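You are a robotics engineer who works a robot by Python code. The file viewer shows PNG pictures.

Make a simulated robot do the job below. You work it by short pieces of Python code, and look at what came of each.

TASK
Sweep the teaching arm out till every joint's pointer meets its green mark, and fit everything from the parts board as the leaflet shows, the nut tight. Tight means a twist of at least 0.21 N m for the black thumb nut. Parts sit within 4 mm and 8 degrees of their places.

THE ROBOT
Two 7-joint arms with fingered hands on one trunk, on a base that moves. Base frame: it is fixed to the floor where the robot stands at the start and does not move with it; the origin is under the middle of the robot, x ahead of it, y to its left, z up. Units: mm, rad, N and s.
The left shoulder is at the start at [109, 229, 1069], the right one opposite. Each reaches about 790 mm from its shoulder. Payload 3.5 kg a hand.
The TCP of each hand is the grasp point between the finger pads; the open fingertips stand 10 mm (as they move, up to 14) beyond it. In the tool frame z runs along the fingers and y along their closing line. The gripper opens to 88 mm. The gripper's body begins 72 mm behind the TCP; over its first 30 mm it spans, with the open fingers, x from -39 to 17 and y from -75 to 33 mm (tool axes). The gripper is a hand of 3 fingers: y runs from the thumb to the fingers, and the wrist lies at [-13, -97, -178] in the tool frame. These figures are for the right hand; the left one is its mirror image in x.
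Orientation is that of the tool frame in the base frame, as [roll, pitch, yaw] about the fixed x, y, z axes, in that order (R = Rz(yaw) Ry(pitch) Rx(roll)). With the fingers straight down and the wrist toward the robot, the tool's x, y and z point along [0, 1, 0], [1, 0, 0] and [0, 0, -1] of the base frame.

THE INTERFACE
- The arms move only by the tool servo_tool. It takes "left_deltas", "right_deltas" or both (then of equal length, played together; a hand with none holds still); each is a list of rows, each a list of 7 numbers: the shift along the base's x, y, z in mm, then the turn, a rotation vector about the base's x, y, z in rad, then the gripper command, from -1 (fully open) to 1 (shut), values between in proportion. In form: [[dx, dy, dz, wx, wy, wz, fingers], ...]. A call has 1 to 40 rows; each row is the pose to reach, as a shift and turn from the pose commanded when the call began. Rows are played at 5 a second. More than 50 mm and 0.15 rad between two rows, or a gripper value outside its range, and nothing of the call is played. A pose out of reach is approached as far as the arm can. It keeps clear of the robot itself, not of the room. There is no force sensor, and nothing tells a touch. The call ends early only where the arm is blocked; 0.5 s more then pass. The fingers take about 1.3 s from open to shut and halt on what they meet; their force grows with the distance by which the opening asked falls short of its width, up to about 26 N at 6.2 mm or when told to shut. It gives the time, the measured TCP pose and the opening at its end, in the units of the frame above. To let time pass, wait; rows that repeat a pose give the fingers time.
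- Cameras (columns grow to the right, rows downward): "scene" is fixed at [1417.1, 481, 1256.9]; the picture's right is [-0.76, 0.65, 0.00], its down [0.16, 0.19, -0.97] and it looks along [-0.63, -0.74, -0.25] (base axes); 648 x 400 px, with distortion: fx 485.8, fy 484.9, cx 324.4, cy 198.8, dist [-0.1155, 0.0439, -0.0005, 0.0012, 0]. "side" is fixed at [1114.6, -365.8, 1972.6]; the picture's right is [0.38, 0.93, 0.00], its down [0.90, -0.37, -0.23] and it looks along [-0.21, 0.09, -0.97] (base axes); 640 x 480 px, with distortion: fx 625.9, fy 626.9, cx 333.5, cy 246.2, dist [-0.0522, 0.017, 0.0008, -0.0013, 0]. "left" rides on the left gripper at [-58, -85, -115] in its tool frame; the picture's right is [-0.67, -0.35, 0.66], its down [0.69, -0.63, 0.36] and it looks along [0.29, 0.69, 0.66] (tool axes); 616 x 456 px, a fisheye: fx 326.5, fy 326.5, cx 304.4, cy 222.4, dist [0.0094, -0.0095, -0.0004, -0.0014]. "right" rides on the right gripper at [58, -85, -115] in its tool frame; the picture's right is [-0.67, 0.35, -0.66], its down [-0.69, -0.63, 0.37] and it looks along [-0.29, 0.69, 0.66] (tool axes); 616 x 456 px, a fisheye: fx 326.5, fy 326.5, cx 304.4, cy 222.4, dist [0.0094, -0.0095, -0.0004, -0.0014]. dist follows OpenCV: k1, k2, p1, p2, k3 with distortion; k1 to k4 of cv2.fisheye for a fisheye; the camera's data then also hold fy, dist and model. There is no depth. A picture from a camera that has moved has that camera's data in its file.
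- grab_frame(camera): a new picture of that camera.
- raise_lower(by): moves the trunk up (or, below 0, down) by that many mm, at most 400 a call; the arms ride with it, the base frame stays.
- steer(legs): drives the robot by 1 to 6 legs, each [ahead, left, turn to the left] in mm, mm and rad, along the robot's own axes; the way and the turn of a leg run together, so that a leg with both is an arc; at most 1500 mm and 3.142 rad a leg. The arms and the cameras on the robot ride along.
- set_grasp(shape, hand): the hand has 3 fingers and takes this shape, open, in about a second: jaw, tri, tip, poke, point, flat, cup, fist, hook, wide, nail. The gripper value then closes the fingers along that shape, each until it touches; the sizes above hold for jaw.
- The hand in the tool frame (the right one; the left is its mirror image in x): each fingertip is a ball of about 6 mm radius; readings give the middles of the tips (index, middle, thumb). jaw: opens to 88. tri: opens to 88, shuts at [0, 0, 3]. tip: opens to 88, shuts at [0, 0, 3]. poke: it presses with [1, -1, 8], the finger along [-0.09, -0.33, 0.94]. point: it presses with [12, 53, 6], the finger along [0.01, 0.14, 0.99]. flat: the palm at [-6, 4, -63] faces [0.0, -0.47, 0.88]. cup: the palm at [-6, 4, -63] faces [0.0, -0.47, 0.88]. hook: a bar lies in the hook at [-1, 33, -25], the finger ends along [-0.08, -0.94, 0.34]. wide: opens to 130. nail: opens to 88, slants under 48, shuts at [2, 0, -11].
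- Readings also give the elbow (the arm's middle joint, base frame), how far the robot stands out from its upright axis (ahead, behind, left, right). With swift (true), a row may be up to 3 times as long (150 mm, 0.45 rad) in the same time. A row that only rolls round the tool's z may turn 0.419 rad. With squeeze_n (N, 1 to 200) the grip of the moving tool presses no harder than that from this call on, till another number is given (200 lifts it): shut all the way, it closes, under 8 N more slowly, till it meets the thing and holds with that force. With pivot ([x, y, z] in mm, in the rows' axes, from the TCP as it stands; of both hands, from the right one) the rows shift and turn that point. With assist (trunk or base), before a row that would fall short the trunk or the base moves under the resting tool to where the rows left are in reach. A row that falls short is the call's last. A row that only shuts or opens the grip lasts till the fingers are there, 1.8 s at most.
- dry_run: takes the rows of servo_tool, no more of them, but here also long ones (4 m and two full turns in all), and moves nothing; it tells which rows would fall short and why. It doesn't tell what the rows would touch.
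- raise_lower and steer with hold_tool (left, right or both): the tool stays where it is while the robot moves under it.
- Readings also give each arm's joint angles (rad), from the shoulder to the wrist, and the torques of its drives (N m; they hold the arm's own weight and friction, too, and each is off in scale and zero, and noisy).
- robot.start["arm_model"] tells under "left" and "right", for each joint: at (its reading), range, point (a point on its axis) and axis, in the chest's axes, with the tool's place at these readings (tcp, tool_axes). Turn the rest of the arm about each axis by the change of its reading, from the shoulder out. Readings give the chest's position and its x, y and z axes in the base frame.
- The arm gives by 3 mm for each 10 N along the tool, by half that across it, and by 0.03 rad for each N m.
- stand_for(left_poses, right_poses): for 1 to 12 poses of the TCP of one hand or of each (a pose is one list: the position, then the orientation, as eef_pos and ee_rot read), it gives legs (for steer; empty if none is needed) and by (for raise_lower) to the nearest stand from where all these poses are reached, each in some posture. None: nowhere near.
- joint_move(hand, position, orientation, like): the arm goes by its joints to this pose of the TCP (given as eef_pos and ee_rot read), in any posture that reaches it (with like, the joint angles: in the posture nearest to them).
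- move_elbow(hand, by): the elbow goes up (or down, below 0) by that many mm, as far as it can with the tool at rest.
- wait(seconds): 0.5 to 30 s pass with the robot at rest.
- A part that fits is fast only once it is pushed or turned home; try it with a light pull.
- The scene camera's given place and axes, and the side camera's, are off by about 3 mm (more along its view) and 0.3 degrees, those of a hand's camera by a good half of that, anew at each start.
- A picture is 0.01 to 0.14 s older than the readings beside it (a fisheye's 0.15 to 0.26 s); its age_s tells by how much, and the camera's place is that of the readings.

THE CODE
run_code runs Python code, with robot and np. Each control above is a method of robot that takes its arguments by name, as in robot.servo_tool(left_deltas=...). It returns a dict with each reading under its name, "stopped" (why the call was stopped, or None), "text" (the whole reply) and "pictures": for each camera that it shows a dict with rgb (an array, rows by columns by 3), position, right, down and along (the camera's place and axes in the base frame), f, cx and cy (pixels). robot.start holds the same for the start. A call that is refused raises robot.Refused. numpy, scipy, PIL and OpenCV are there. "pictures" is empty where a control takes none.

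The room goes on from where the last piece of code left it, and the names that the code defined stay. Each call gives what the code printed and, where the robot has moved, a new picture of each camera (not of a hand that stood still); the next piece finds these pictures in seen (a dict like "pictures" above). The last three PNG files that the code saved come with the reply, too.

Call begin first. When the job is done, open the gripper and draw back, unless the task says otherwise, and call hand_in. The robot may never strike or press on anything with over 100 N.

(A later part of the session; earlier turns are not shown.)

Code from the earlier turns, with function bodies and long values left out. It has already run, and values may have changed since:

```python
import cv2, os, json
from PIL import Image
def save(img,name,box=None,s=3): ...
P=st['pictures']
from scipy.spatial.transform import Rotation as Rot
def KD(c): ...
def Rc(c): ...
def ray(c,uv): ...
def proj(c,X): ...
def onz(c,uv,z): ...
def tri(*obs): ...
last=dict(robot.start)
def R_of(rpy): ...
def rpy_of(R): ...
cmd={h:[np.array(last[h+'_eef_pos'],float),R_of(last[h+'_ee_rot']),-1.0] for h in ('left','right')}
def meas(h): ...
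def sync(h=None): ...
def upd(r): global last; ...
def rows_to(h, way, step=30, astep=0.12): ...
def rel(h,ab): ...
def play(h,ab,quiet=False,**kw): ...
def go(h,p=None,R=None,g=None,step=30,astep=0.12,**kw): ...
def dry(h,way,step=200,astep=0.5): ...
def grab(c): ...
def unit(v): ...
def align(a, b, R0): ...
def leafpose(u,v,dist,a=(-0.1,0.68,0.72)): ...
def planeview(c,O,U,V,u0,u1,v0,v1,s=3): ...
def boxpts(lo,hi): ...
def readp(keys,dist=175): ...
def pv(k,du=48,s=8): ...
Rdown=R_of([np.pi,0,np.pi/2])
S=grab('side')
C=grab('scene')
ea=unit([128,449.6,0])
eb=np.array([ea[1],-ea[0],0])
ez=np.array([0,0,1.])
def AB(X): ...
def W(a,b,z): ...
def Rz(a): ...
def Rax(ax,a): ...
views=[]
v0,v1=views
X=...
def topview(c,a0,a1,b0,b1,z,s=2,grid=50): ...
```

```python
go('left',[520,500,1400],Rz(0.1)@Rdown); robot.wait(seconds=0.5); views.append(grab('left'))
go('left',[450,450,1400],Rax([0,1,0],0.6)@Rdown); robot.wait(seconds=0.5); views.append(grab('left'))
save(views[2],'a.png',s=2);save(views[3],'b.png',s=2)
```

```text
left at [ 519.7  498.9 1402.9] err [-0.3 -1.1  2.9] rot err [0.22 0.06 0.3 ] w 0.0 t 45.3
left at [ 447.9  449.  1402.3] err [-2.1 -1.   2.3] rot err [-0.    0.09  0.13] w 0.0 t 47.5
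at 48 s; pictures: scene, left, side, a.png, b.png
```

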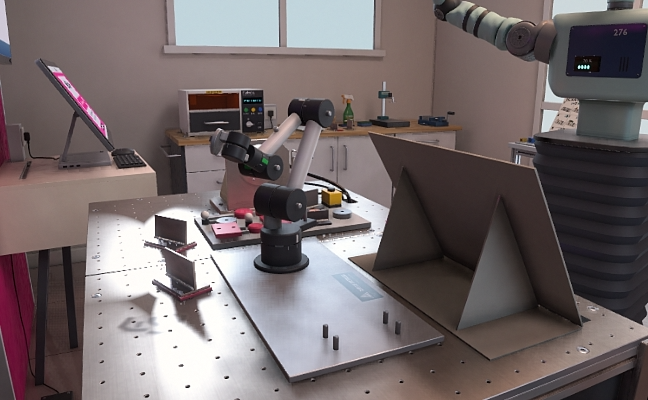

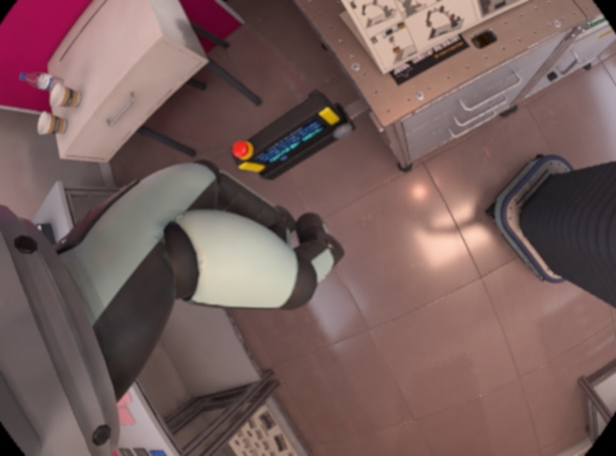

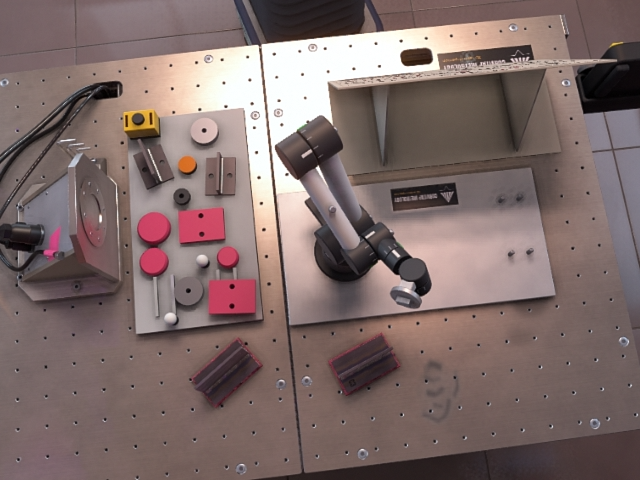

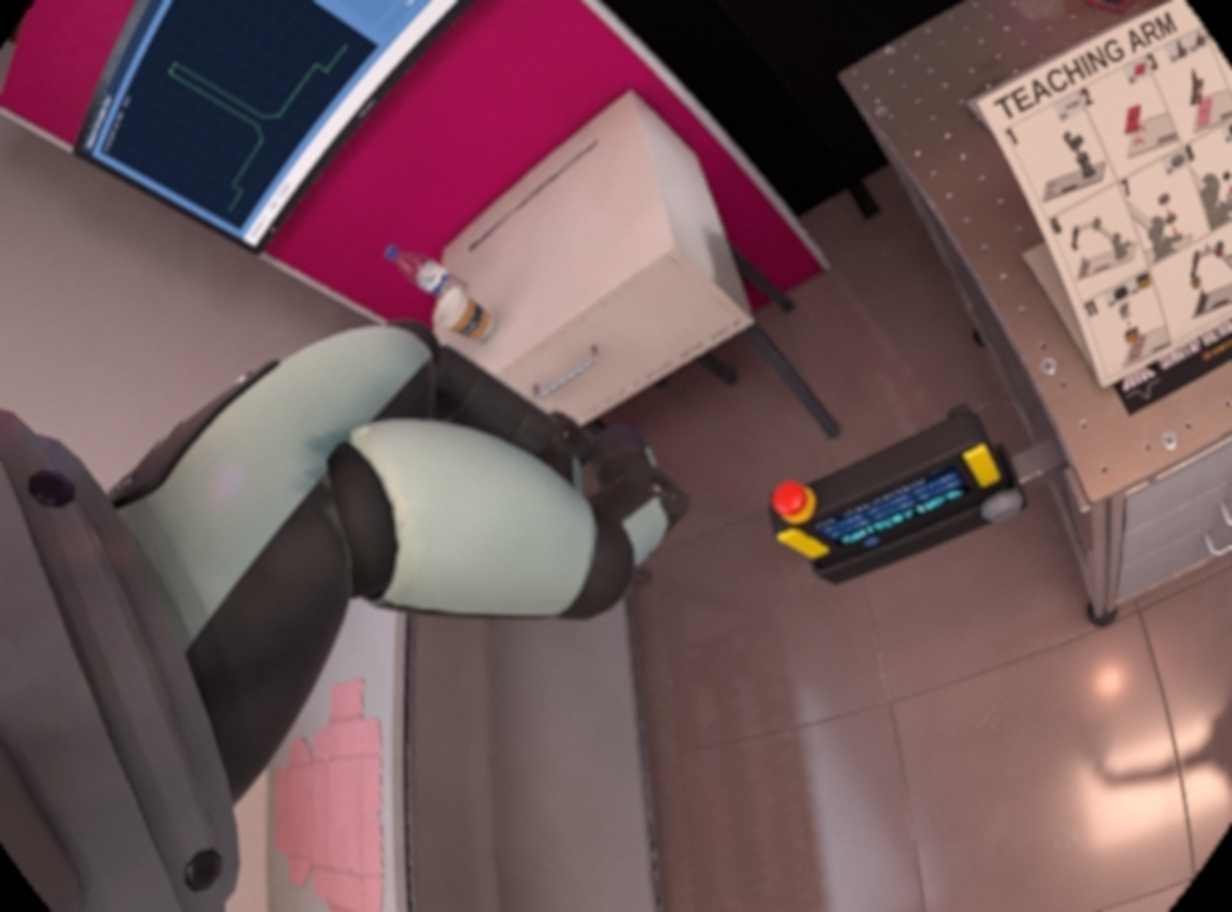

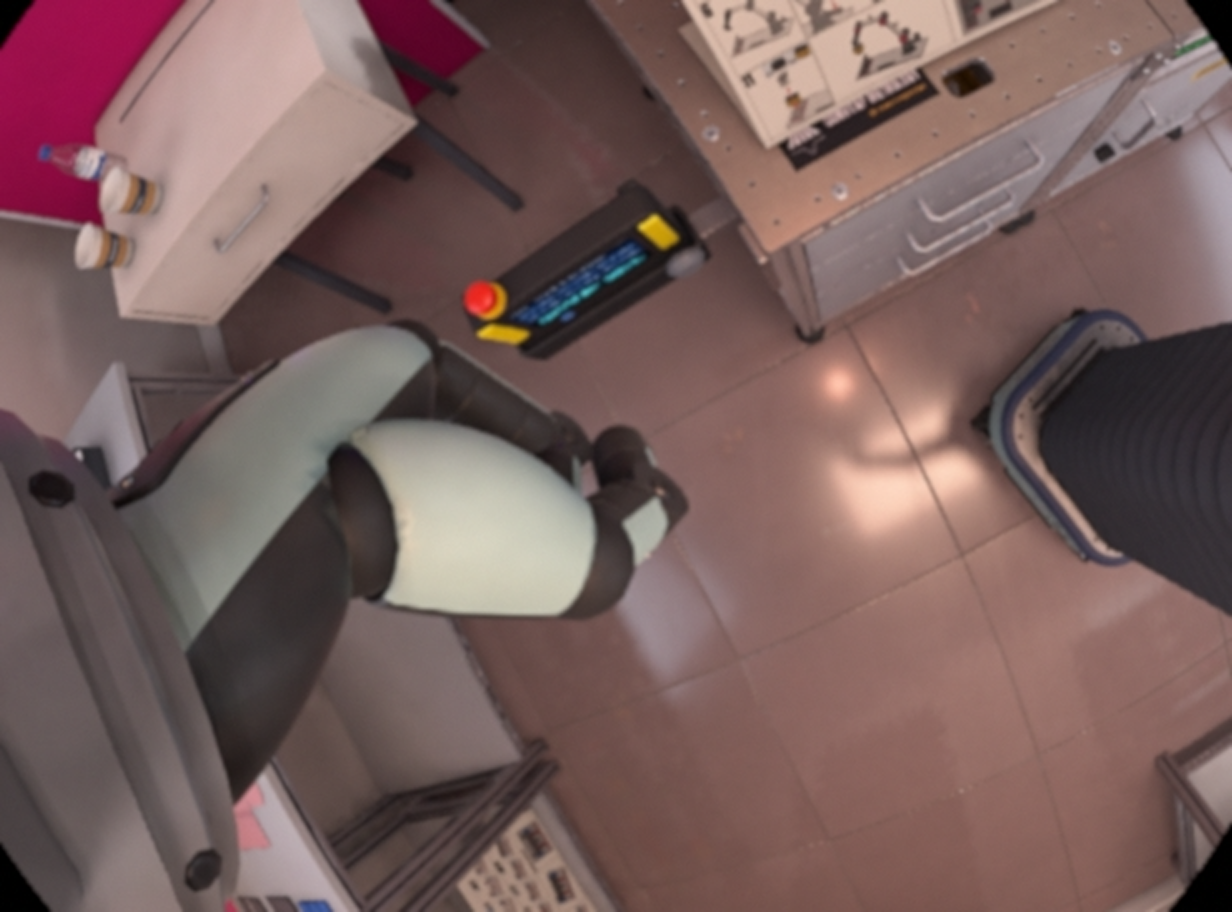

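```python
v0,v1,v2,v3=views
def t2(n,*o):
    X,e=tri(*[(c,np.array(uv)/2) for c,uv in o]); print(n,X,'AB',AB(X),e); return X
t2('desk top',(v0,(797,176)),(v2,(672,251)),(v3,(326,72)))
t2('desk bot',(v0,(855,258)),(v2,(752,321)),(v3,(414,121)))
t2('desk far',(v0,(537,266)),(v3,(122,314)))
t2('estop',(v0,(810,450)),(v2,(791,498)),(v3,(483,297)))
t2('pend low',(v0,(836,525)),(v2,(835,583)),(v3,(540,358)))
t2('pend r',(v0,(977,428)),(v2,(962,408)),(v3,(633,184)))
t2('base corner',(v0,(1155,805)),(v1,(1085,856)),(v3,(976,424)))
for z in (0,100,200,300):
    print(z,onz(v3,np.array([[976,424],[1082,311],[1085,560],[1140,330],[1120,563]])/2,z))
```

```text
desk top [1383.75  541.07  830.75] AB [ 899.28 1182.71  830.75] [0.9, 0.7, 0.5]
desk bot [1316.21  527.72  638.69] AB [ 867.95 1121.41  638.69] [1.2, 0.2, 1.4]
desk far [1496.54 1175.96  880.32] AB [1540.8  1117.34  880.32] [0.3, 0.3]
estop [784.88 569.58 939.89] AB [762.73 598.92 939.89] [0.3, 0.2, 0.5]
pend low [757.22 619.93 754.35] AB [803.58 558.53 754.35] [0.9, 1.2, 2.1]
pend r [757.6  373.01 909.73] AB [566.19 626.51 909.73] [0.1, 0.2, 0.3]
base corner [228.57 201.47 225.15] AB [256.35 164.67 225.15] [0.3, 1.3, 1.3]
0 [[ 193.78  175.31    0.  ]
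 [ 192.58 -212.53    0.  ]
 [-245.71  175.92    0.  ]
 [  52.23 -303.04    0.  ]
 [-322.4   108.75    0.  ]]
100 [[ 209.93  189.28  100.  ]
 [ 208.81 -173.45  100.  ]
 [-201.11  189.85  100.  ]
 [  77.54 -258.1   100.  ]
 [-272.84  127.04  100.  ]]
200 [[ 226.08  203.26  200.  ]
 [ 225.03 -134.37  200.  ]
 [-156.51  203.79  200.  ]
 [ 102.85 -213.17  200.  ]
 [-223.28  145.32  200.  ]]
300 [[ 242.23  217.23  300.  ]
 [ 241.26  -95.3   300.  ]
 [-111.92  217.72  300.  ]
 [ 128.16 -168.23  300.  ]
 [-173.72  163.6   300.  ]]
at 48 s; pictures: none, as the robot has not moved
```

```python
HF=np.arctan2(eb[1],eb[0]); print(HF)
def wrap(a): return (a+np.pi)%(2*np.pi)-np.pi
def base(): return np.array(last['robot x, y, heading'],float)
print(base(), repr(last['robot x, y, heading']))
def baseAB():
    x,y,h=base(); return np.r_[AB([x,y,0])[:2],np.degrees(wrap(h-HF))]
def turn_to(hd):
    d=wrap(HF+np.radians(hd)-base()[2]); r=upd(robot.steer(legs=[[0,0,float(d)]])); sync(); print('base',baseAB()); return r
def drive_to(a,b):
    x,y,h=base(); d=W(a,b,0)[:2]-[x,y]
    r=upd(robot.steer(legs=[[float(d@[np.cos(h),np.sin(h)]),float(d@[-np.sin(h),np.cos(h)]),0]])); sync(); print('base',baseAB()); return r
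go('left',[400,230,1480],Rdown)
go('right',[400,-230,1480],Rdown)
turn_to(0)
drive_to(-200,150)
print(last['text'])
```

```text
-0.27735936779186815
[ 1.1  0.5 -0. ] [1.1, 0.5, -0.0]
left at [ 399.1  229.6 1479.6] err [-0.9 -0.4 -0.4] rot err [-0.    0.15  0.01] w 0.0 t 50.6
right at [ 401.2 -230.5 1481.8] err [ 1.2 -0.5  1.8] rot err [-0.06 -0.03 -0.05] w 87.7 t 53.5
base [ 0.85 -0.66 -0.21]
base [-199.72  147.94    0.19]
time: 57.1
left_eef_pos: [538.7, -123.4, 1479.4]
left_ee_rot: [-3.137, -0.001, 1.295]
left_grip_width: 0.0
left_shape: fist
left_fingertips: [[-3.8, -3.7, -48.8], [8.7, -6.1, -49.0], [-15.7, 15.1, -15.0]]
left_joint angles: [2.327, 1.468, -1.581, 1.915, 2.346, -1.761, 1.473]
left_joint torques: [10.58, -1.75, 4.09, -4.57, -0.06, 0.09, 0.1]
left_elbow: [340.9, 171.9, 1563.3]
right_eef_pos: [414.8, -566.6, 1479.3]
right_ee_rot: [-3.141, -0.003, 1.291]
right_grip_width: 87.7
right_shape: jaw
right_fingertips: [[5.2, 49.4, 2.3], [-9.8, 50.1, 3.1], [0.2, -50.4, 1.5]]
right_joint angles: [1.569, 1.194, -0.515, 1.881, -2.733, 2.615, 3.03]
right_joint torques: [10.83, 3.34, 4.33, -1.07, -0.17, -0.26, 0.04]
right_elbow: [186.6, -718.8, 1468.4]
trunk travel left (down, up): [-431.0, 24.0]
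robot x, y, heading: [87.6, -232.6, -0.274]
stands out: [468.0, 265.0, 524.0, 522.0]
chest position: [65.6, -226.7, 1357.1]
chest axes: [[0.9613, -0.2753, -0.0056], [0.2753, 0.9613, 0.002], [0.0048, -0.0035, 1.0]]
at 57 s; pictures: scene, right, left, side
```

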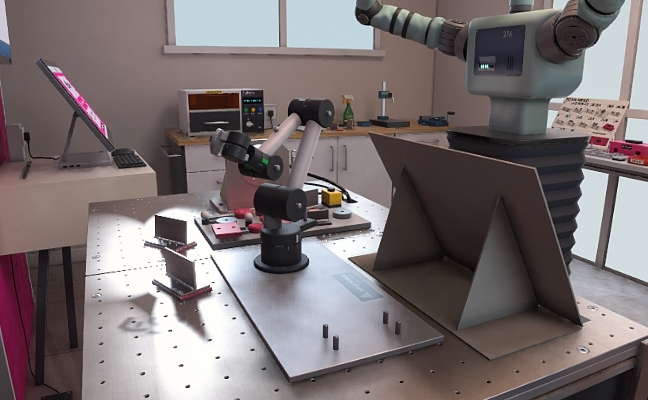

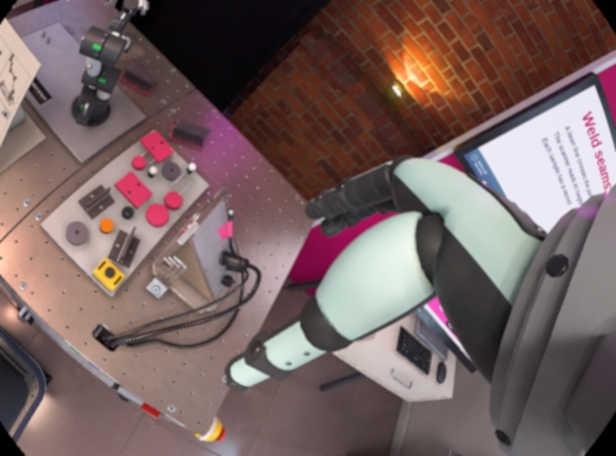

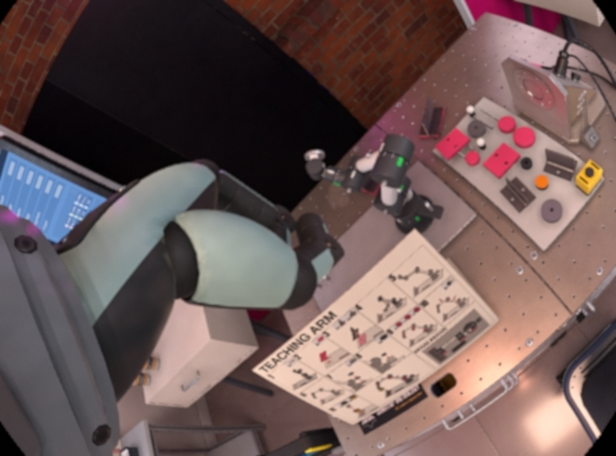

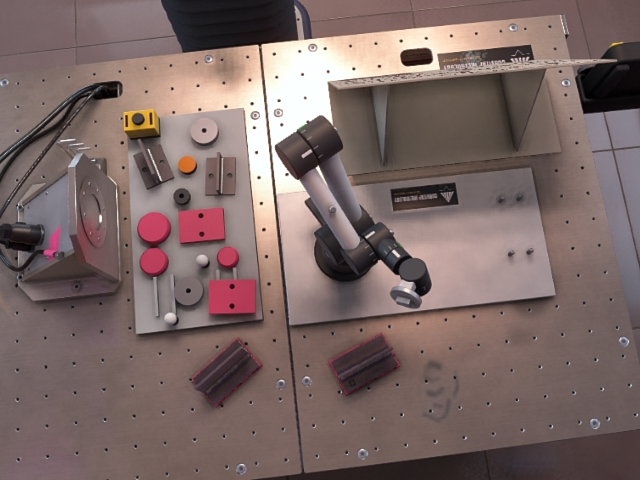

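```python
RT=Rz(HF)   # table frame -> base frame
def cT(c):
    d=dict(c)
    for k in ('position','right','down','along'): d[k]=RT.T@np.array(c[k],float)
    return d
def meas(h): return RT.T@np.array(last[h+'_eef_pos'],float),RT.T@R_of(last[h+'_ee_rot'])
def rel(h,ab):
    p0,R0,_=cmd[h]
    return [[*map(float,RT@(p-p0)),*map(float,RT@Rot.from_matrix(R@R0.T).as_rotvec()),float(g)] for p,R,g in ab]
def baseT():
    x,y,h=base(); return np.r_[(RT.T@[x,y,0])[:2],np.degrees(wrap(h-HF))]
def turn_to(hd,**kw):
    d=wrap(HF+np.radians(hd)-base()[2]); r=upd(robot.steer(legs=[[0,0,float(d)]],**kw)); sync(); print('base',baseT()); return r
def drive_to(X,Y,**kw):
    x,y,h=base(); d=(RT@[X,Y,0])[:2]-[x,y]
    r=upd(robot.steer(legs=[[float(d@[np.cos(h),np.sin(h)]),float(d@[-np.sin(h),np.cos(h)]),0]],**kw)); sync(); print('base',baseT()); return r
def trunk(by,**kw):
    r=upd(robot.raise_lower(by=by,**kw)); sync(); print('chest',RT.T@np.array(last['chest position']),last['trunk travel left (down, up)']); return r
def grab(name):
    r=robot.grab_frame(camera=name); c=cT(r['pictures'][name]); c['name']=name
    if name in cmd:
        c['tool']=meas(name); c['cmd']=(cmd[name][0].copy(),cmd[name][1].copy())
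    return c
def shape(h,s):
    upd(robot.set_grasp(shape=s,hand=h)); cmd[h][2]=-1.0
def status():
    for h in cmd: print(h,meas(h)[0],'w',last[h+'_grip_width'],last[h+'_shape'],'elbow',RT.T@np.array(last[h+'_elbow']),'q',last[h+'_joint angles'])
    print('base',baseT(),'chest',RT.T@np.array(last['chest position']),last['trunk travel left (down, up)'])
sync()
def D(yaw=0,tilt=0,roll=0):
    # fingers down; yaw about z (deg), tilt: fingers lean forward (deg), roll: fingers lean to the left
    return Rz(np.radians(yaw))@Rax([0,1,0],-np.radians(tilt))@Rax([1,0,0],np.radians(roll))@Rdown
go('left',[500,60,1500],D())
drive_to(222,-200)
trunk(-280)
status()
```

```text
left at [ 495.58   64.15 1499.1 ] err [-4.42  4.15 -0.9 ] rot err [-0.23 -0.32 -0.08] w 0.0 t 58.2
base [ 223.03 -195.4    -0.27]
chest [ 268.02 -199.33 1067.5 ] [-151.0, 304.0]
left [ 569.11   60.76 1221.6 ] w 0.0 fist elbow [ 392.8   291.49 1227.3 ] q [2.499, 1.716, -1.103, 2.087, 2.85, -2.356, 1.894]
right [ 622.13 -429.67 1203.5 ] w 87.7 jaw elbow [ 498.72 -656.85 1193.2 ] q [1.92, 1.377, -0.492, 2.026, -2.684, 2.824, 3.0]
base [ 222.62 -195.41   -0.27] chest [ 268.02 -199.33 1067.5 ] [-151.0, 304.0]
at 64 s; pictures: scene, right, left, side
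```

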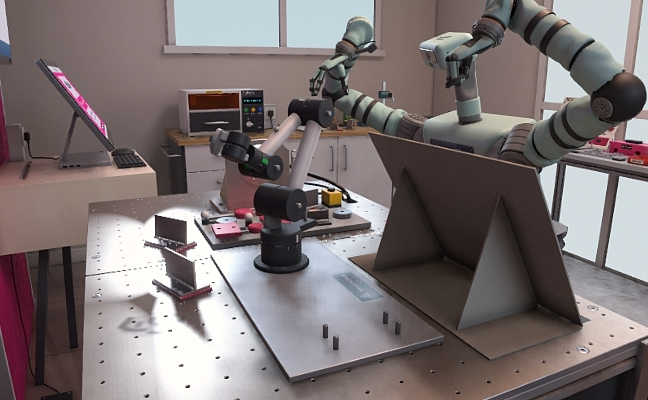

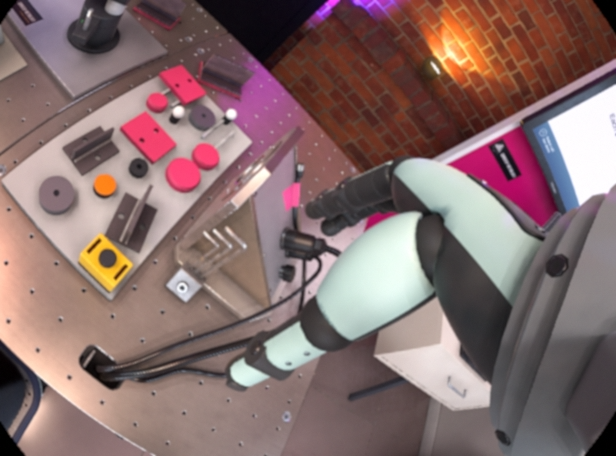

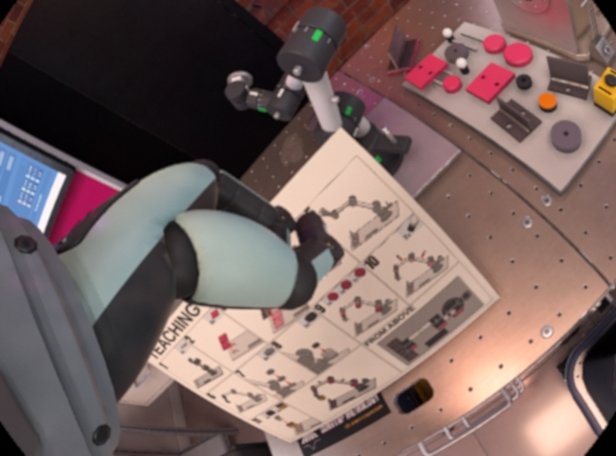

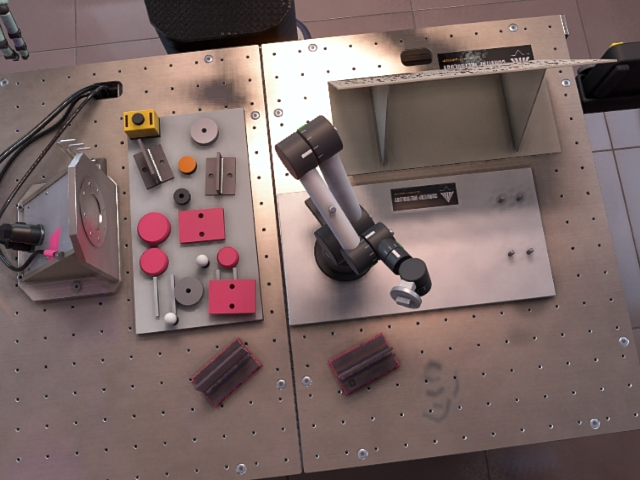

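```python
AM=robot.start['arm_model']
def chest(): return RT.T@np.array(last['chest position'],float), RT.T@np.array(last['chest axes'],float).T
def fk(h,q,ch=None,full=False):
    m=AM[h]; R=np.eye(3); t=np.zeros(3); pts=[]; axs=[]
    for i in range(7):
        ax=np.array(m['axis'][i]); ax=ax/np.linalg.norm(ax); p=np.array(m['point'][i])
        pts.append(R@p+t); axs.append(R@ax)
        a=q[i]-m['at'][i]; Kx=np.array([[0,-ax[2],ax[1]],[ax[2],0,-ax[0]],[-ax[1],ax[0],0]])
        Ri=np.eye(3)+np.sin(a)*Kx+(1-np.cos(a))*Kx@Kx
        t=R@(p-Ri@p)+t; R=R@Ri
    cp,cR=ch if ch is not None else chest()
    P_=cR@(R@np.array(m['tcp'])+t)+cp; R_=cR@R@np.array(m['tool_axes']).T
    if full: return P_,R_,np.array(pts)@cR.T+cp,np.array(axs)@cR.T
    return P_,R_
for h in cmd:
    p,R,pts,axs=fk(h,last[h+'_joint angles'],full=True); print(h,p-meas(h)[0],np.degrees(Rot.from_matrix(R@meas(h)[1].T).as_rotvec())); print(pts)
def look(c,T,span=150,n=800,up=(0,0,1),aspect=1.0):
    # virtual pinhole at camera c aimed at T; span = mm across at T
    T=np.array(T,float); al=unit(T-c['position']); dist=np.linalg.norm(T-c['position'])
    up=np.array(up,float)
    if abs(al@unit(up))>0.97: up=np.array([1.,0,0])
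    rt=unit(np.cross(al,up)); dn=np.cross(al,rt); f=n*dist/span; m=int(n*aspect)
    v=dict(position=np.array(c['position']),right=rt,down=dn,along=al,f=f,fy=f,cx=(n-1)/2,cy=(m-1)/2,dist=np.zeros(5),model='radial',src=c)
    uu,vv=np.meshgrid(np.arange(n),np.arange(m))
    d=al+((uu-v['cx'])/f)[...,None]*rt+((vv-v['cy'])/f)[...,None]*dn
    uv=proj(c,c['position']+d.reshape(-1,3)*100).reshape(m,n,2).astype(np.float32)
    v['rgb']=cv2.remap(c['rgb'],uv[...,0],uv[...,1],cv2.INTER_CUBIC)
    return v
def out(name,*ims,gamma=1.0):
    ims=[i['rgb'] if isinstance(i,dict) else i for i in ims]
    H=max(i.shape[0] for i in ims)
    im=np.hstack([np.pad(i,((0,H-i.shape[0]),(0,0),(0,0))) for i in ims])
    if gamma!=1: im=(255*(im/255.)**gamma).astype(np.uint8)
    Image.fromarray(im).save(name+'.png')
def snap(h):
    robot.wait(seconds=0.5); return grab(h)
CAL={'left':[],'right':[]}
go('right',[700,-330,1100],D())
CAL['right'].append(snap('right'))
go('right',[730,-300,1020],D())
CAL['right'].append(snap('right'))
status()
out('a',look(CAL['right'][-1],[760,-270,900],300,1200))
```

```text
left [-2.91  3.56  0.86] [-0.09 -0.2  -0.04]
[[ 303.93  -24.58 1058.87]
 [ 323.8    32.24 1089.16]
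 [ 340.83  114.21 1123.  ]
 [ 391.68  293.42 1225.78]
 [ 423.09  236.   1295.83]
 [ 468.44   77.98 1399.7 ]
 [ 501.78   77.73 1355.91]]
right [-2.53  1.41  1.42] [-0.04 -0.08  0.04]
[[ 303.4  -370.67 1059.44]
 [ 327.57 -430.16 1079.85]
 [ 375.55 -501.85 1106.72]
 [ 495.98 -654.56 1192.93]
 [ 516.2  -595.65 1265.93]
 [ 522.21 -440.22 1382.53]
 [ 555.34 -440.4  1338.68]]
right at [ 647.43 -405.31 1175.  ] err [-52.57 -75.31  75.  ] rot err [-0.06  0.03  0.32] w 87.7 t 64.8
right at [ 650.38 -403.64 1168.  ] err [ -79.62 -103.64  148.  ] rot err [-0.06  0.15  0.32] w 87.7 t 66.6
left [ 571.25   62.4  1220.4 ] w 0.0 fist elbow [ 392.8   291.49 1227.3 ] q [2.498, 1.717, -1.103, 2.089, 2.848, -2.353, 1.892]
right [ 650.38 -403.64 1168.  ] w 87.7 jaw elbow [ 533.   -638.87 1168.8 ] q [1.801, 1.241, -0.454, 2.07, -2.838, 2.848, 3.028]
base [ 222.62 -195.41   -0.27] chest [ 268.89 -199.81 1068.3 ] [-151.0, 304.0]
at 67 s; pictures: scene, right, side, a.png
```

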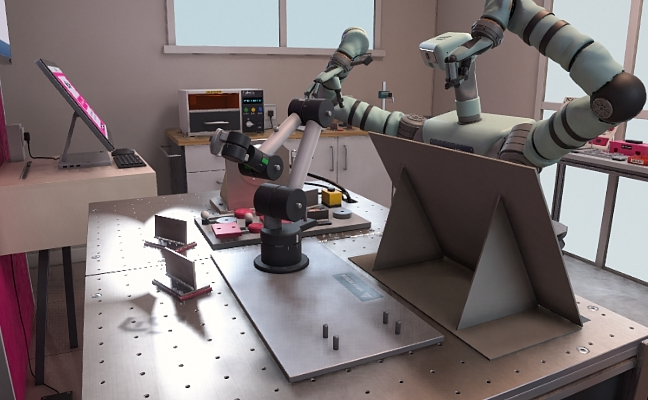

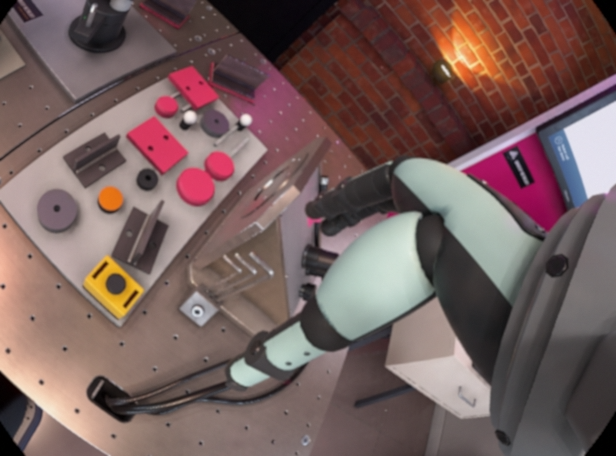

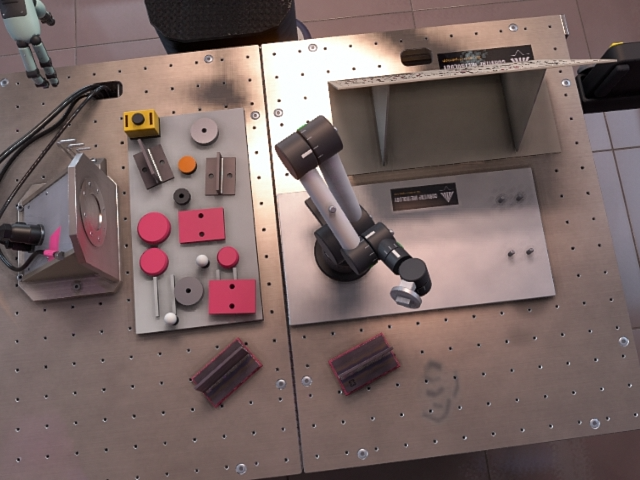

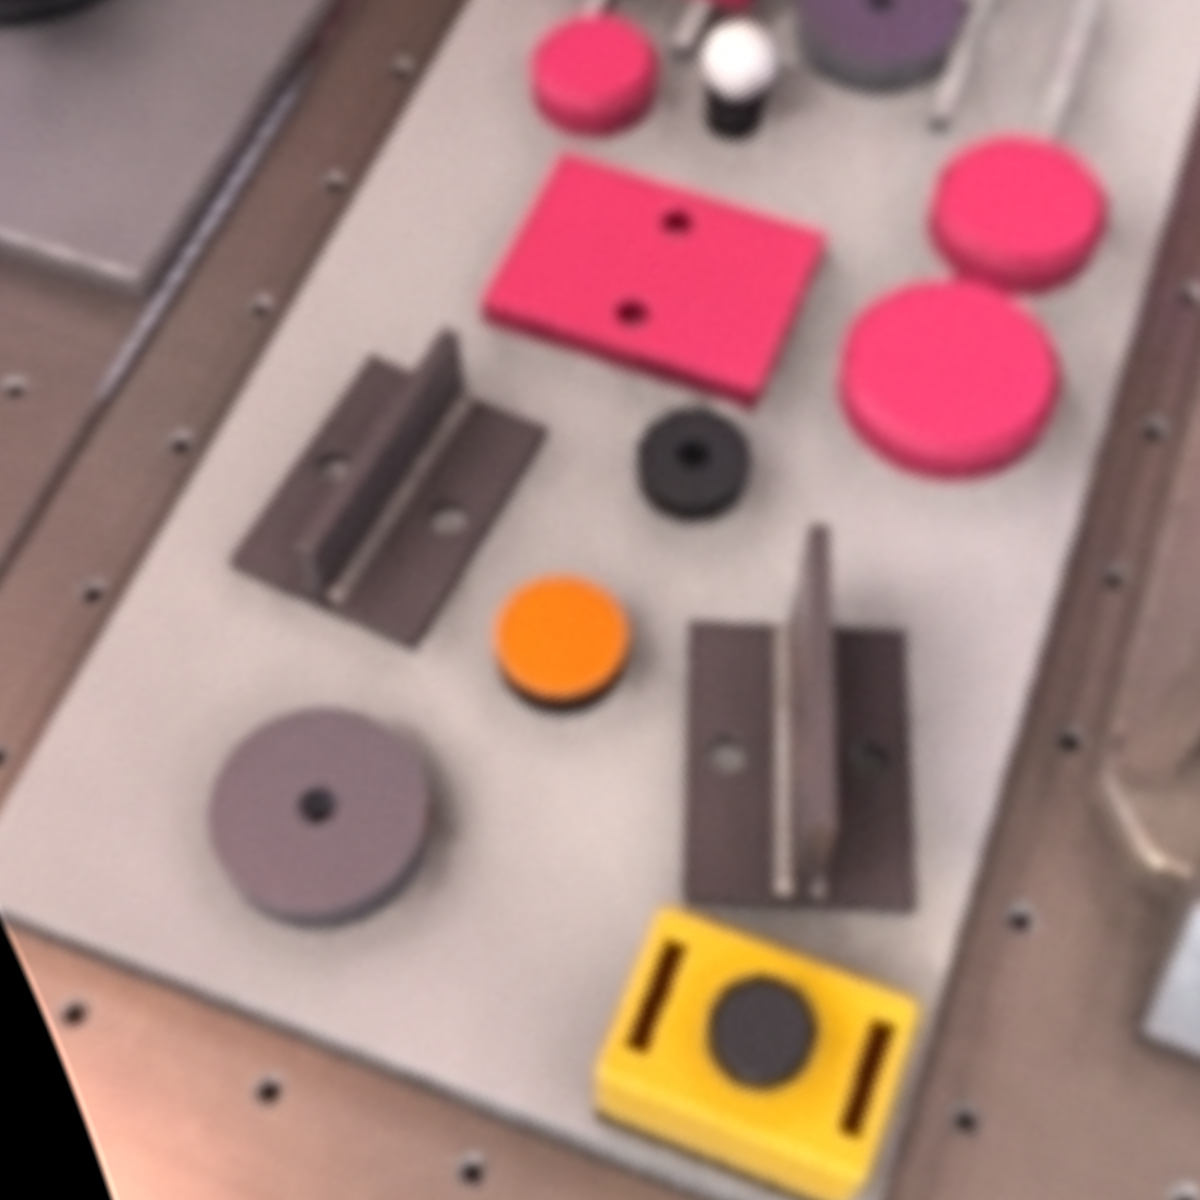

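```python
print(last['text'][:1500])
def lims(h): return np.array(AM[h]['range'])
def ik(h,p,R,q0,ch=None,iters=60,w0=0.0,qref=None):
    q=np.array(q0,float); L=lims(h); mid=L.mean(1); half=(L[:,1]-L[:,0])/2
    for it in range(iters):
        P_,R_,pts,axs=fk(h,q,ch,True)
        e=np.r_[(p-P_)/300,Rot.from_matrix(R@R_.T).as_rotvec()]
        J=np.vstack([np.cross(axs,P_-pts).T/300,axs.T])
        Jp=J.T@np.linalg.inv(J@J.T+1e-4*np.eye(6))
        dq=Jp@e
        if it<iters-10:
            x=(q-mid)/half; g=-(x**7)*0.5/half
            if qref is not None: g=g+0.3*(qref-q)
            dq=dq+(np.eye(7)-Jp@J)@g*w0
        m=np.abs(dq).max()
        if m>0.4: dq*=0.4/m
        q=np.clip(q+dq,L[:,0],L[:,1])
        if w0==0 and np.linalg.norm(e)<1e-4: break
    P_,R_,pts,axs=fk(h,q,ch,True)
    err=np.linalg.norm(p-P_)+300*np.linalg.norm(Rot.from_matrix(R@R_.T).as_rotvec())
    return q,err,pts
def postures(h,p,R,ch=None,n=30,seed=0):
    rng=np.random.default_rng(seed); L=lims(h); res=[]
    for i in range(n):
        q,e,pts=ik(h,np.array(p,float),R,rng.uniform(L[:,0],L[:,1]),ch,80,1.0)
        if e<2 and not any(np.abs(q-r[1]).max()<0.3 for r in res):
            res.append((np.minimum(q-L[:,0],L[:,1]-q).min(),q,pts[3]))
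    res.sort(key=lambda r:-r[0]); return res
for p,R in [([730,-300,1020],D()),([860,-250,905],D()),([990,-205,910],D(0,20))]:
    print(p)
    for m,q,e in postures('right',p,R)[:5]: print('  ',round(m,2),q,e)
```

```text
time: 66.6
left_eef_pos: [566.5, -96.4, 1220.4]
left_ee_rot: [3.141, 0.004, 1.294]
left_grip_width: 0.0
left_shape: fist
left_fingertips: [[-3.8, -3.7, -48.8], [8.7, -6.1, -49.0], [-15.7, 15.1, -15.0]]
left_joint angles: [2.498, 1.717, -1.103, 2.089, 2.848, -2.353, 1.892]
left_joint torques: [6.43, -3.83, 2.7, -4.5, -0.17, 0.05, 0.02]
left_elbow: [457.6, 172.8, 1227.3]
right_eef_pos: [515.0, -566.3, 1168.0]
right_ee_rot: [-3.139, 0.001, 1.299]
right_grip_width: 87.7
right_shape: jaw
right_fingertips: [[5.2, 49.4, 2.3], [-9.8, 50.1, 3.1], [0.2, -50.4, 1.5]]
right_joint angles: [1.801, 1.241, -0.454, 2.07, -2.838, 2.848, 3.028]
right_joint torques: [9.26, 3.37, 4.0, -2.2, -0.25, -0.3, -0.04]
right_elbow: [337.7, -760.4, 1168.8]
right hand out of reach, approached as far as the arm can: row 1 (row 1: joint 5, 6, 7 at its end (1 is at the shoulder); short by 17.0 mm and 0.0 rad)
right joints allow a turn about the tool's z of: [0.0, -2.443]
trunk travel left (down, up): [-151.0, 304.0]
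robot x, y, heading: [160.6, -248.9, -0.282]
stands out: [491.0, 241.0, 556.0, 513.0]
chest position: [203.9, -265.8, 1068.3]
chest axes: [[0.9325, -0.2669, -0.2435], [0.2751, 0.9614, -0.0002], [0.2341, -0.0668, 0.9699]]
[730, -300, 1020]
   0.43 [ 1.92  1.09 -1.19  2.08  1.89 -1.88  2.03] [ 569.43 -591.3  1167.95]
   0.43 [ 2.25  1.14 -1.6   2.08 -2.19  1.54 -2.1 ] [ 541.69 -582.56 1233.85]
   0.43 [ 2.18  1.14 -1.51  2.08  1.85 -1.61  1.96] [ 548.32 -586.42 1219.3 ]
[860, -250, 905]
   0.96 [ 1.94  0.75 -1.6   1.52  1.54 -1.32  1.72] [ 615.92 -502.41 1141.6 ]
   0.75 [ 1.29  0.36 -0.5   1.5   1.13 -2.11  1.5 ] [ 600.98 -455.66  944.76]
   0.69 [ 2.08  0.73 -1.82  1.52 -2.17  1.15 -2.05] [ 610.23 -487.53 1175.42]
   0.48 [ 1.2   0.08 -0.17  1.49  0.81 -2.22  1.26] [ 576.76 -391.04  905.63]
[990, -205, 910]
   0.81 [ 1.83  0.41 -1.5   0.9   1.07 -1.04  1.56] [ 630.5  -412.64 1082.27]
   0.59 [ 2.02  0.38 -1.95  0.9  -2.27  0.84 -1.91] [ 624.82 -391.27 1126.94]
   0.5 [ 1.44  0.1  -0.35  0.89  0.33 -1.3   1.04] [ 605.54 -370.06  971.29]
   0.12 [ 1.43  0.05 -0.24  0.88  2.67  1.29 -2.88] [ 601.11 -360.1   966.1 ]
   0.0 [ 2.12 -0.4   2.21  0.9  -1.49 -0.48 -0.03] [ 553.98 -228.93 1085.61]
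at 67 s; pictures: none, as the robot has not moved
```

```python
class Short(Exception): pass
def extra(r):
    keys=('time:','left_','right_','trunk travel','robot x','stands out','chest ')
    return [l for l in r['text'].split('\n') if l.strip() and not l.startswith(keys)]
def play(h,ab,quiet=False,soft=False,**kw):
    r=None
    for i in range(0,len(ab),40):
        ch=ab[i:i+40]
        r=upd(robot.servo_tool(**{h+'_deltas':rel(h,ch)},**kw))
        cmd[h]=[ch[-1][0].copy(),ch[-1][1].copy(),ch[-1][2]]
        ex=[l for l in extra(r) if 'joints allow' not in l]
        if ex: print(ex)
        if r.get('stopped') or any('out of reach' in l or 'short by' in l for l in ex):
            print('meas',meas(h)[0],'wanted',cmd[h][0]); sync(h)
            if not soft: raise Short()
            return r
    p,R=meas(h)
    if not quiet: print(h,'at',p,'err',p-cmd[h][0],'rerr',np.degrees(Rot.from_matrix(R@cmd[h][1].T).as_rotvec()),'w',last[h+'_grip_width'],'t',last['time'])
    return r
def jmove(h,p,R,like=None):
    kw={} if like is None else {'like':[float(x) for x in like]}
    r=upd(robot.joint_move(hand=h,position=[float(x) for x in RT@np.array(p,float)],orientation=[float(x) for x in rpy_of(RT@R)],**kw))
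    print(extra(r)); sync(h); print(meas(h)[0]-p,last[h+'_joint angles'])
    if np.linalg.norm(meas(h)[0]-p)<5: cmd[h][0]=np.array(p,float); cmd[h][1]=R.copy()
    return r
sync('right')
trunk(180)
ps=postures('right',[700,-400,1330],D())
for m,q,e in ps[:6]: print(round(m,2),q,e)
q=[x for x in ps if x[1][4]>0 and x[1][5]<0][0][1]
jmove('right',[700,-400,1330],D(),q)
status()
```

```text
chest [ 209.6  -198.28 1254.7 ] [-331.0, 124.0]
0.71 [ 1.8   1.25 -1.05  1.81  2.13 -1.94  1.6 ] [ 457.48 -632.61 1393.78]
0.36 [ 2.21  1.31 -1.61  1.81 -1.93  1.57 -2.64] [ 417.69 -625.01 1452.82]
0.07 [ 2.6  -0.34  2.14  1.8  -1.15 -1.62 -0.42] [ 410.48 -211.31 1437.16]
0.06 [ 2.59 -0.34  2.14  1.8   1.03  1.63  1.75] [ 411.12 -211.2  1436.34]
0.02 [-0.76  2.55  1.3   1.62  2.23 -1.46  1.28] [ 390.53 -599.69 1458.53]
[]
[ 0.67  0.49 -1.  ] [1.819, 1.253, -1.065, 1.813, 2.128, -1.923, 1.607]
left [ 570.78   62.58 1398.9 ] w 0.0 fist elbow [ 348.97  285.46 1423.1 ] q [2.098, 1.614, -1.077, 2.014, 2.574, -2.133, 1.674]
right [ 700.67 -399.51 1329.  ] w 88.2 jaw elbow [ 455.55 -634.51 1398.3 ] q [1.819, 1.253, -1.065, 1.813, 2.128, -1.923, 1.607]
base [ 222.62 -195.41   -0.27] chest [ 208.16 -199.42 1256.3 ] [-331.0, 124.0]
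at 75 s; pictures: scene, right, left, side
```

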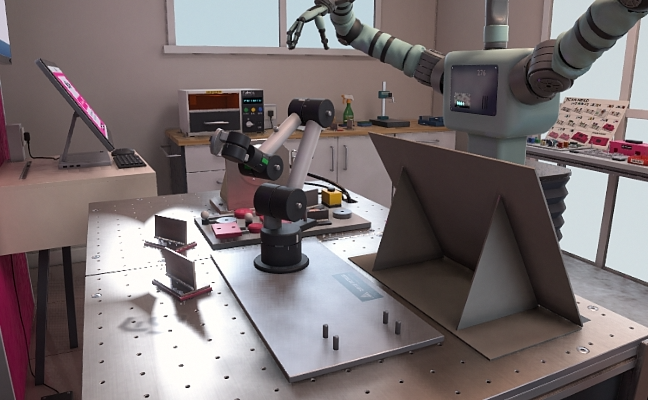

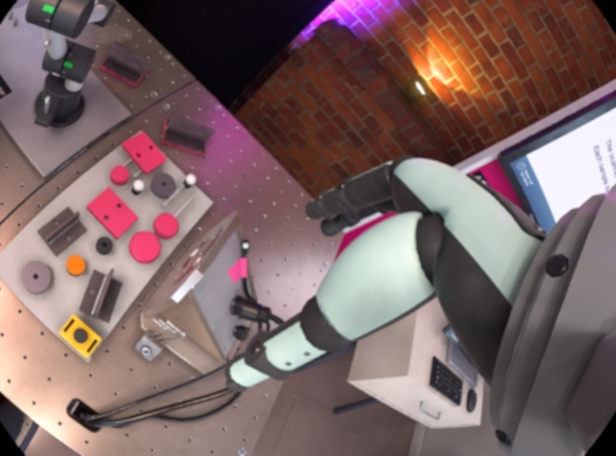

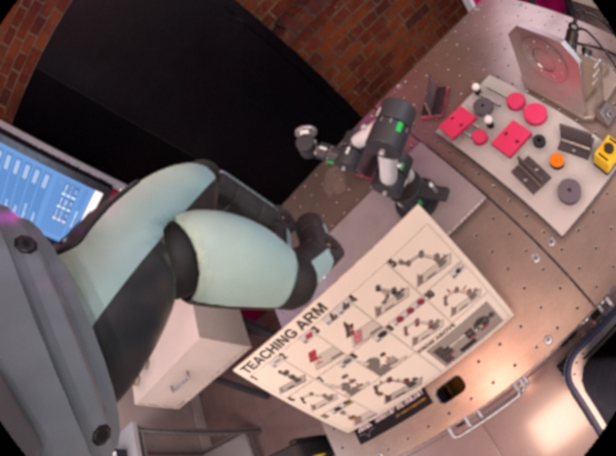

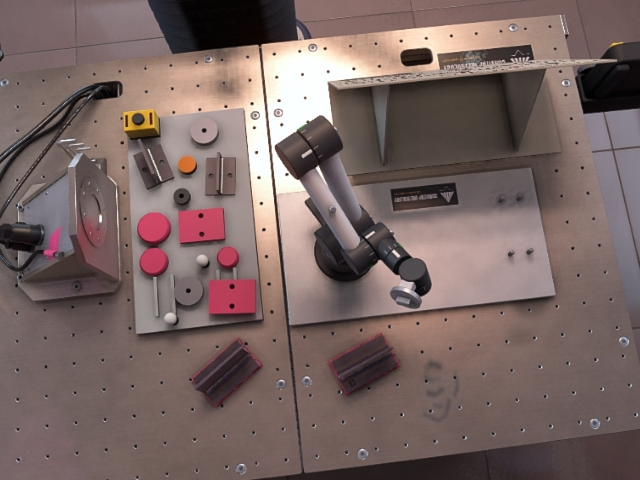

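```python
S=grab('side');C=grab('scene')
S0=cT(P['side']);C0=cT(P['scene'])
def zc(u,v): return (130+u/4-0.375,80+v/4-0.375)
def zs(u,v): return (260+u/5-0.4,100+v/5-0.4)
print('elbow stud',tri((S0,zs(380,143)),(C0,zc(797,132))))
print('wrist stud',tri((S0,zs(660,656)),(C0,zc(591,349))))
print('fore stud',tri((S0,zs(363,546)),(C0,zc(582,193))))
print('flange',tri((S0,zs(712,1005)),(C0,zc(322,240))))
r1=grab('right'); l1=grab('left')
print('fixture top',tri((r1,(237,213)),(l1,(516,27))),)
trunk(-150)
for p,R in [([730,-300,1020],D()),([830,-290,1000],D()),([920,-290,1000],D(0,10)),([680,-250,1020],D(0,-15)),([700,-230,1020],D(35,0)),([700,-280,1020],D(-30,0))]:
    go('right',p,R); CAL['right'].append(snap('right'))
out('a',look(CAL['right'][-5],[830,-280,900],220,1000))
out('b',look(CAL['right'][-4],[960,-260,900],220,1000))
```

```text
elbow stud (array([ 828.2 ,   -6.91, 1183.36]), [0.9, 0.6])
wrist stud (array([ 958.19,   60.51, 1098.58]), [1.1, 0.9])
fore stud (array([ 932.9 ,  -22.75, 1157.04]), [0.8, 0.6])
flange (array([1069.5 ,   55.09, 1152.64]), [3.0, 2.4])
fixture top (array([ 906.33, -399.83, 1083.77]), [2.7, 1.9])
chest [ 253.66 -198.53 1100.8 ] [-181.0, 274.0]
right at [ 730.85 -299.53 1019.3 ] err [ 0.85  0.47 -0.7 ] rerr [-0.23  0.15 -0.14] w 88.2 t 79.3
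right at [ 833.49 -290.48  997.9 ] err [ 3.49 -0.48 -2.1 ] rerr [-0.17  0.38 -0.14] w 88.2 t 81.0
right at [ 923.52 -289.7   996.6 ] err [ 3.52  0.3  -3.4 ] rerr [-0.11  0.4  -0.14] w 88.2 t 82.5
right at [ 682.56 -249.33 1018.8 ] err [ 2.56  0.67 -1.2 ] rerr [-0.17 -0.18  0.03] w 88.2 t 85.2
right at [ 702.04 -229.75 1018.6 ] err [ 2.04  0.25 -1.4 ] rerr [-0.23  0.02  0.04] w 88.2 t 87.3
right at [ 701.98 -278.11 1017.9 ] err [ 1.98  1.89 -2.1 ] rerr [0.38 0.08 0.01] w 88.2 t 90.2
at 91 s; pictures: scene, right, left, side, a.png, b.png
```

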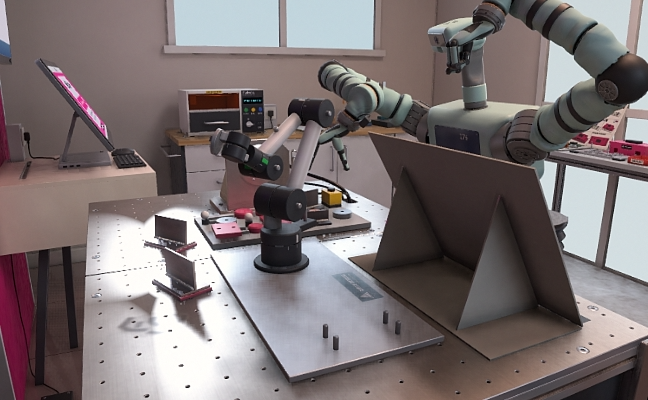

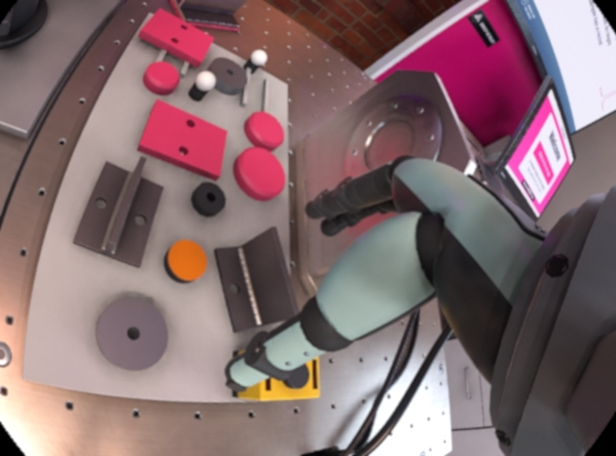

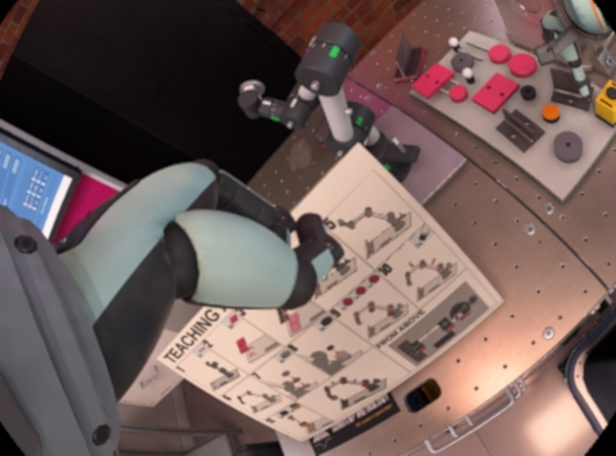

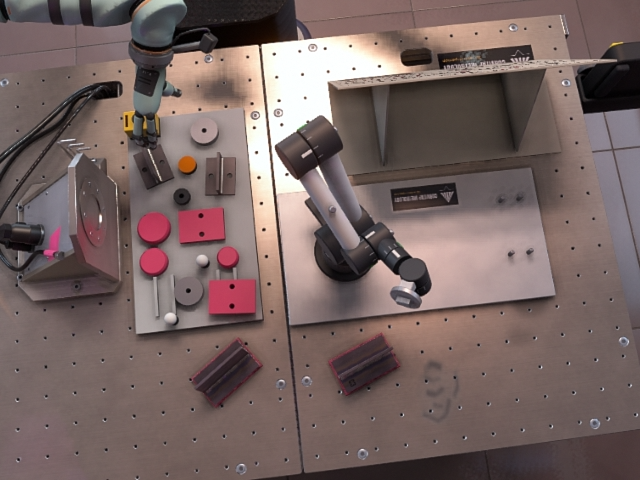

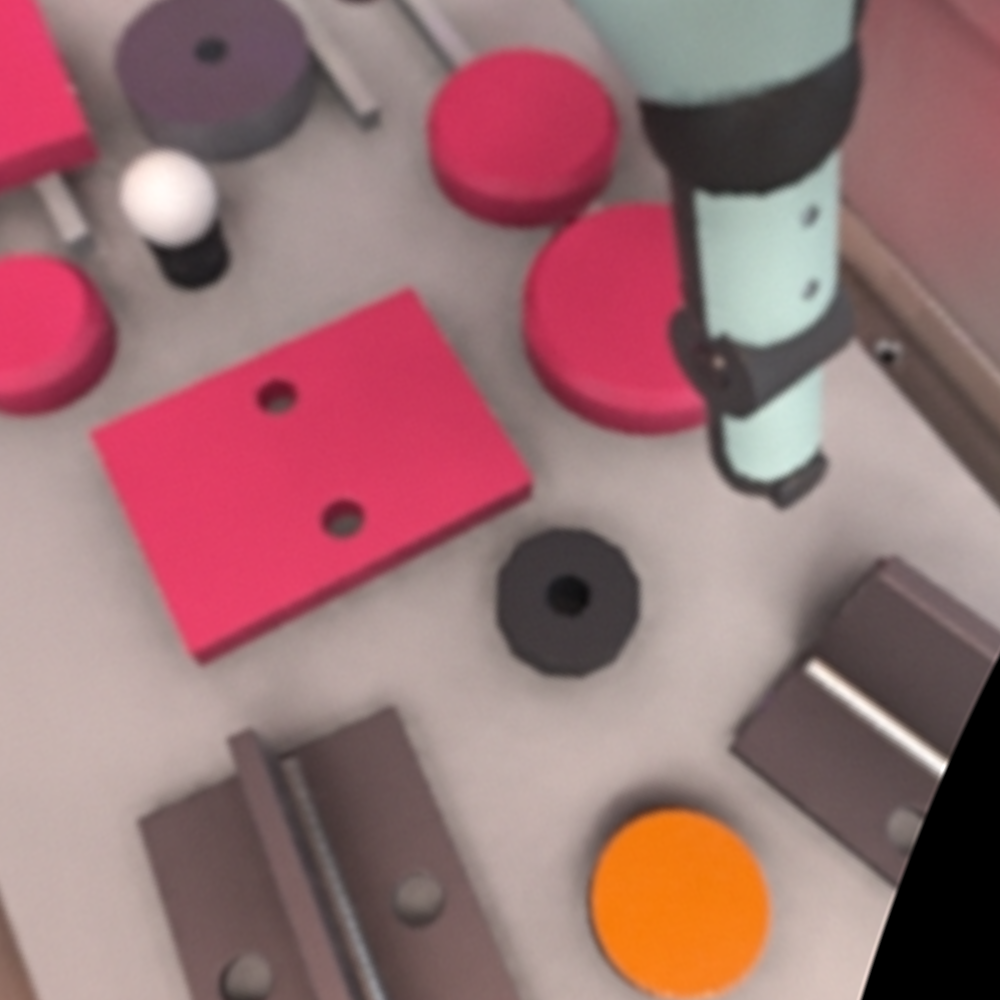

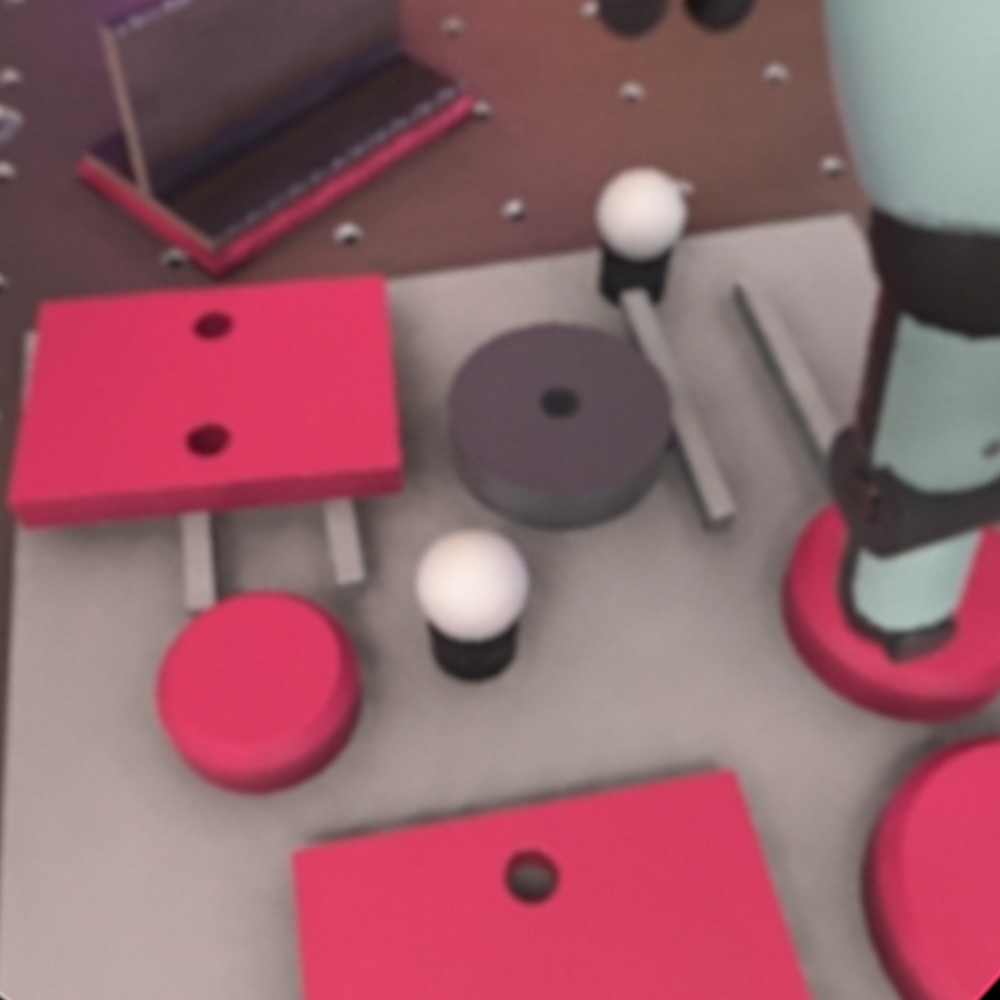

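```python
for p,R in [([640,-230,1020],D(0,0,20)),([640,-200,1030],D(60,-10,0)),([760,-250,1030],D(10,15,-20))]:
    go('right',p,R); CAL['right'].append(snap('right'))
go('right',[660,-450,1200],D())
def top(c,x0,x1,y0,y1,z,s=3,grid=None):
    im=planeview(c,[0,0,z],[0,-1,0],[1,0,0],-y1,-y0,x0,x1,s).copy()
    if grid:
        for y in np.arange(np.ceil(y0/grid)*grid,y1,grid):
            u=int(round((y1-y)*s)); cv2.line(im,(u,0),(u,10),(0,255,0),1); cv2.putText(im,str(int(y)),(u-14,22),0,0.4,(0,200,0),1)
        for x in np.arange(np.ceil(x0/grid)*grid,x1,grid):
            v=int(round((x1-x)*s)); cv2.line(im,(0,v),(10,v),(0,255,0),1); cv2.putText(im,str(int(x)),(12,v+4),0,0.4,(0,200,0),1)
    return im
out('a',top(CAL['right'][-3],490,850,-450,50,880,2.5,50))
out('b',top(S0,490,850,-450,50,880,2.5,50))
```

```text
right at [ 641.82 -230.78 1019.3 ] err [ 1.82 -0.78 -0.7 ] rerr [-0.18  0.19  0.16] w 88.2 t 92.2
right at [ 642.28 -199.14 1028.  ] err [ 2.28  0.86 -2.  ] rerr [-0.31  0.05  0.08] w 88.2 t 95.2
right at [ 761.55 -248.89 1026.7 ] err [ 1.55  1.11 -3.3 ] rerr [-0.14  0.05  0.03] w 88.2 t 98.0
right at [ 661.12 -449.04 1197.7 ] err [ 1.12  0.96 -2.3 ] rerr [ 0.   -0.03  0.32] w 88.2 t 101.1
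at 101 s; pictures: scene, right, side, a.png, b.png
```

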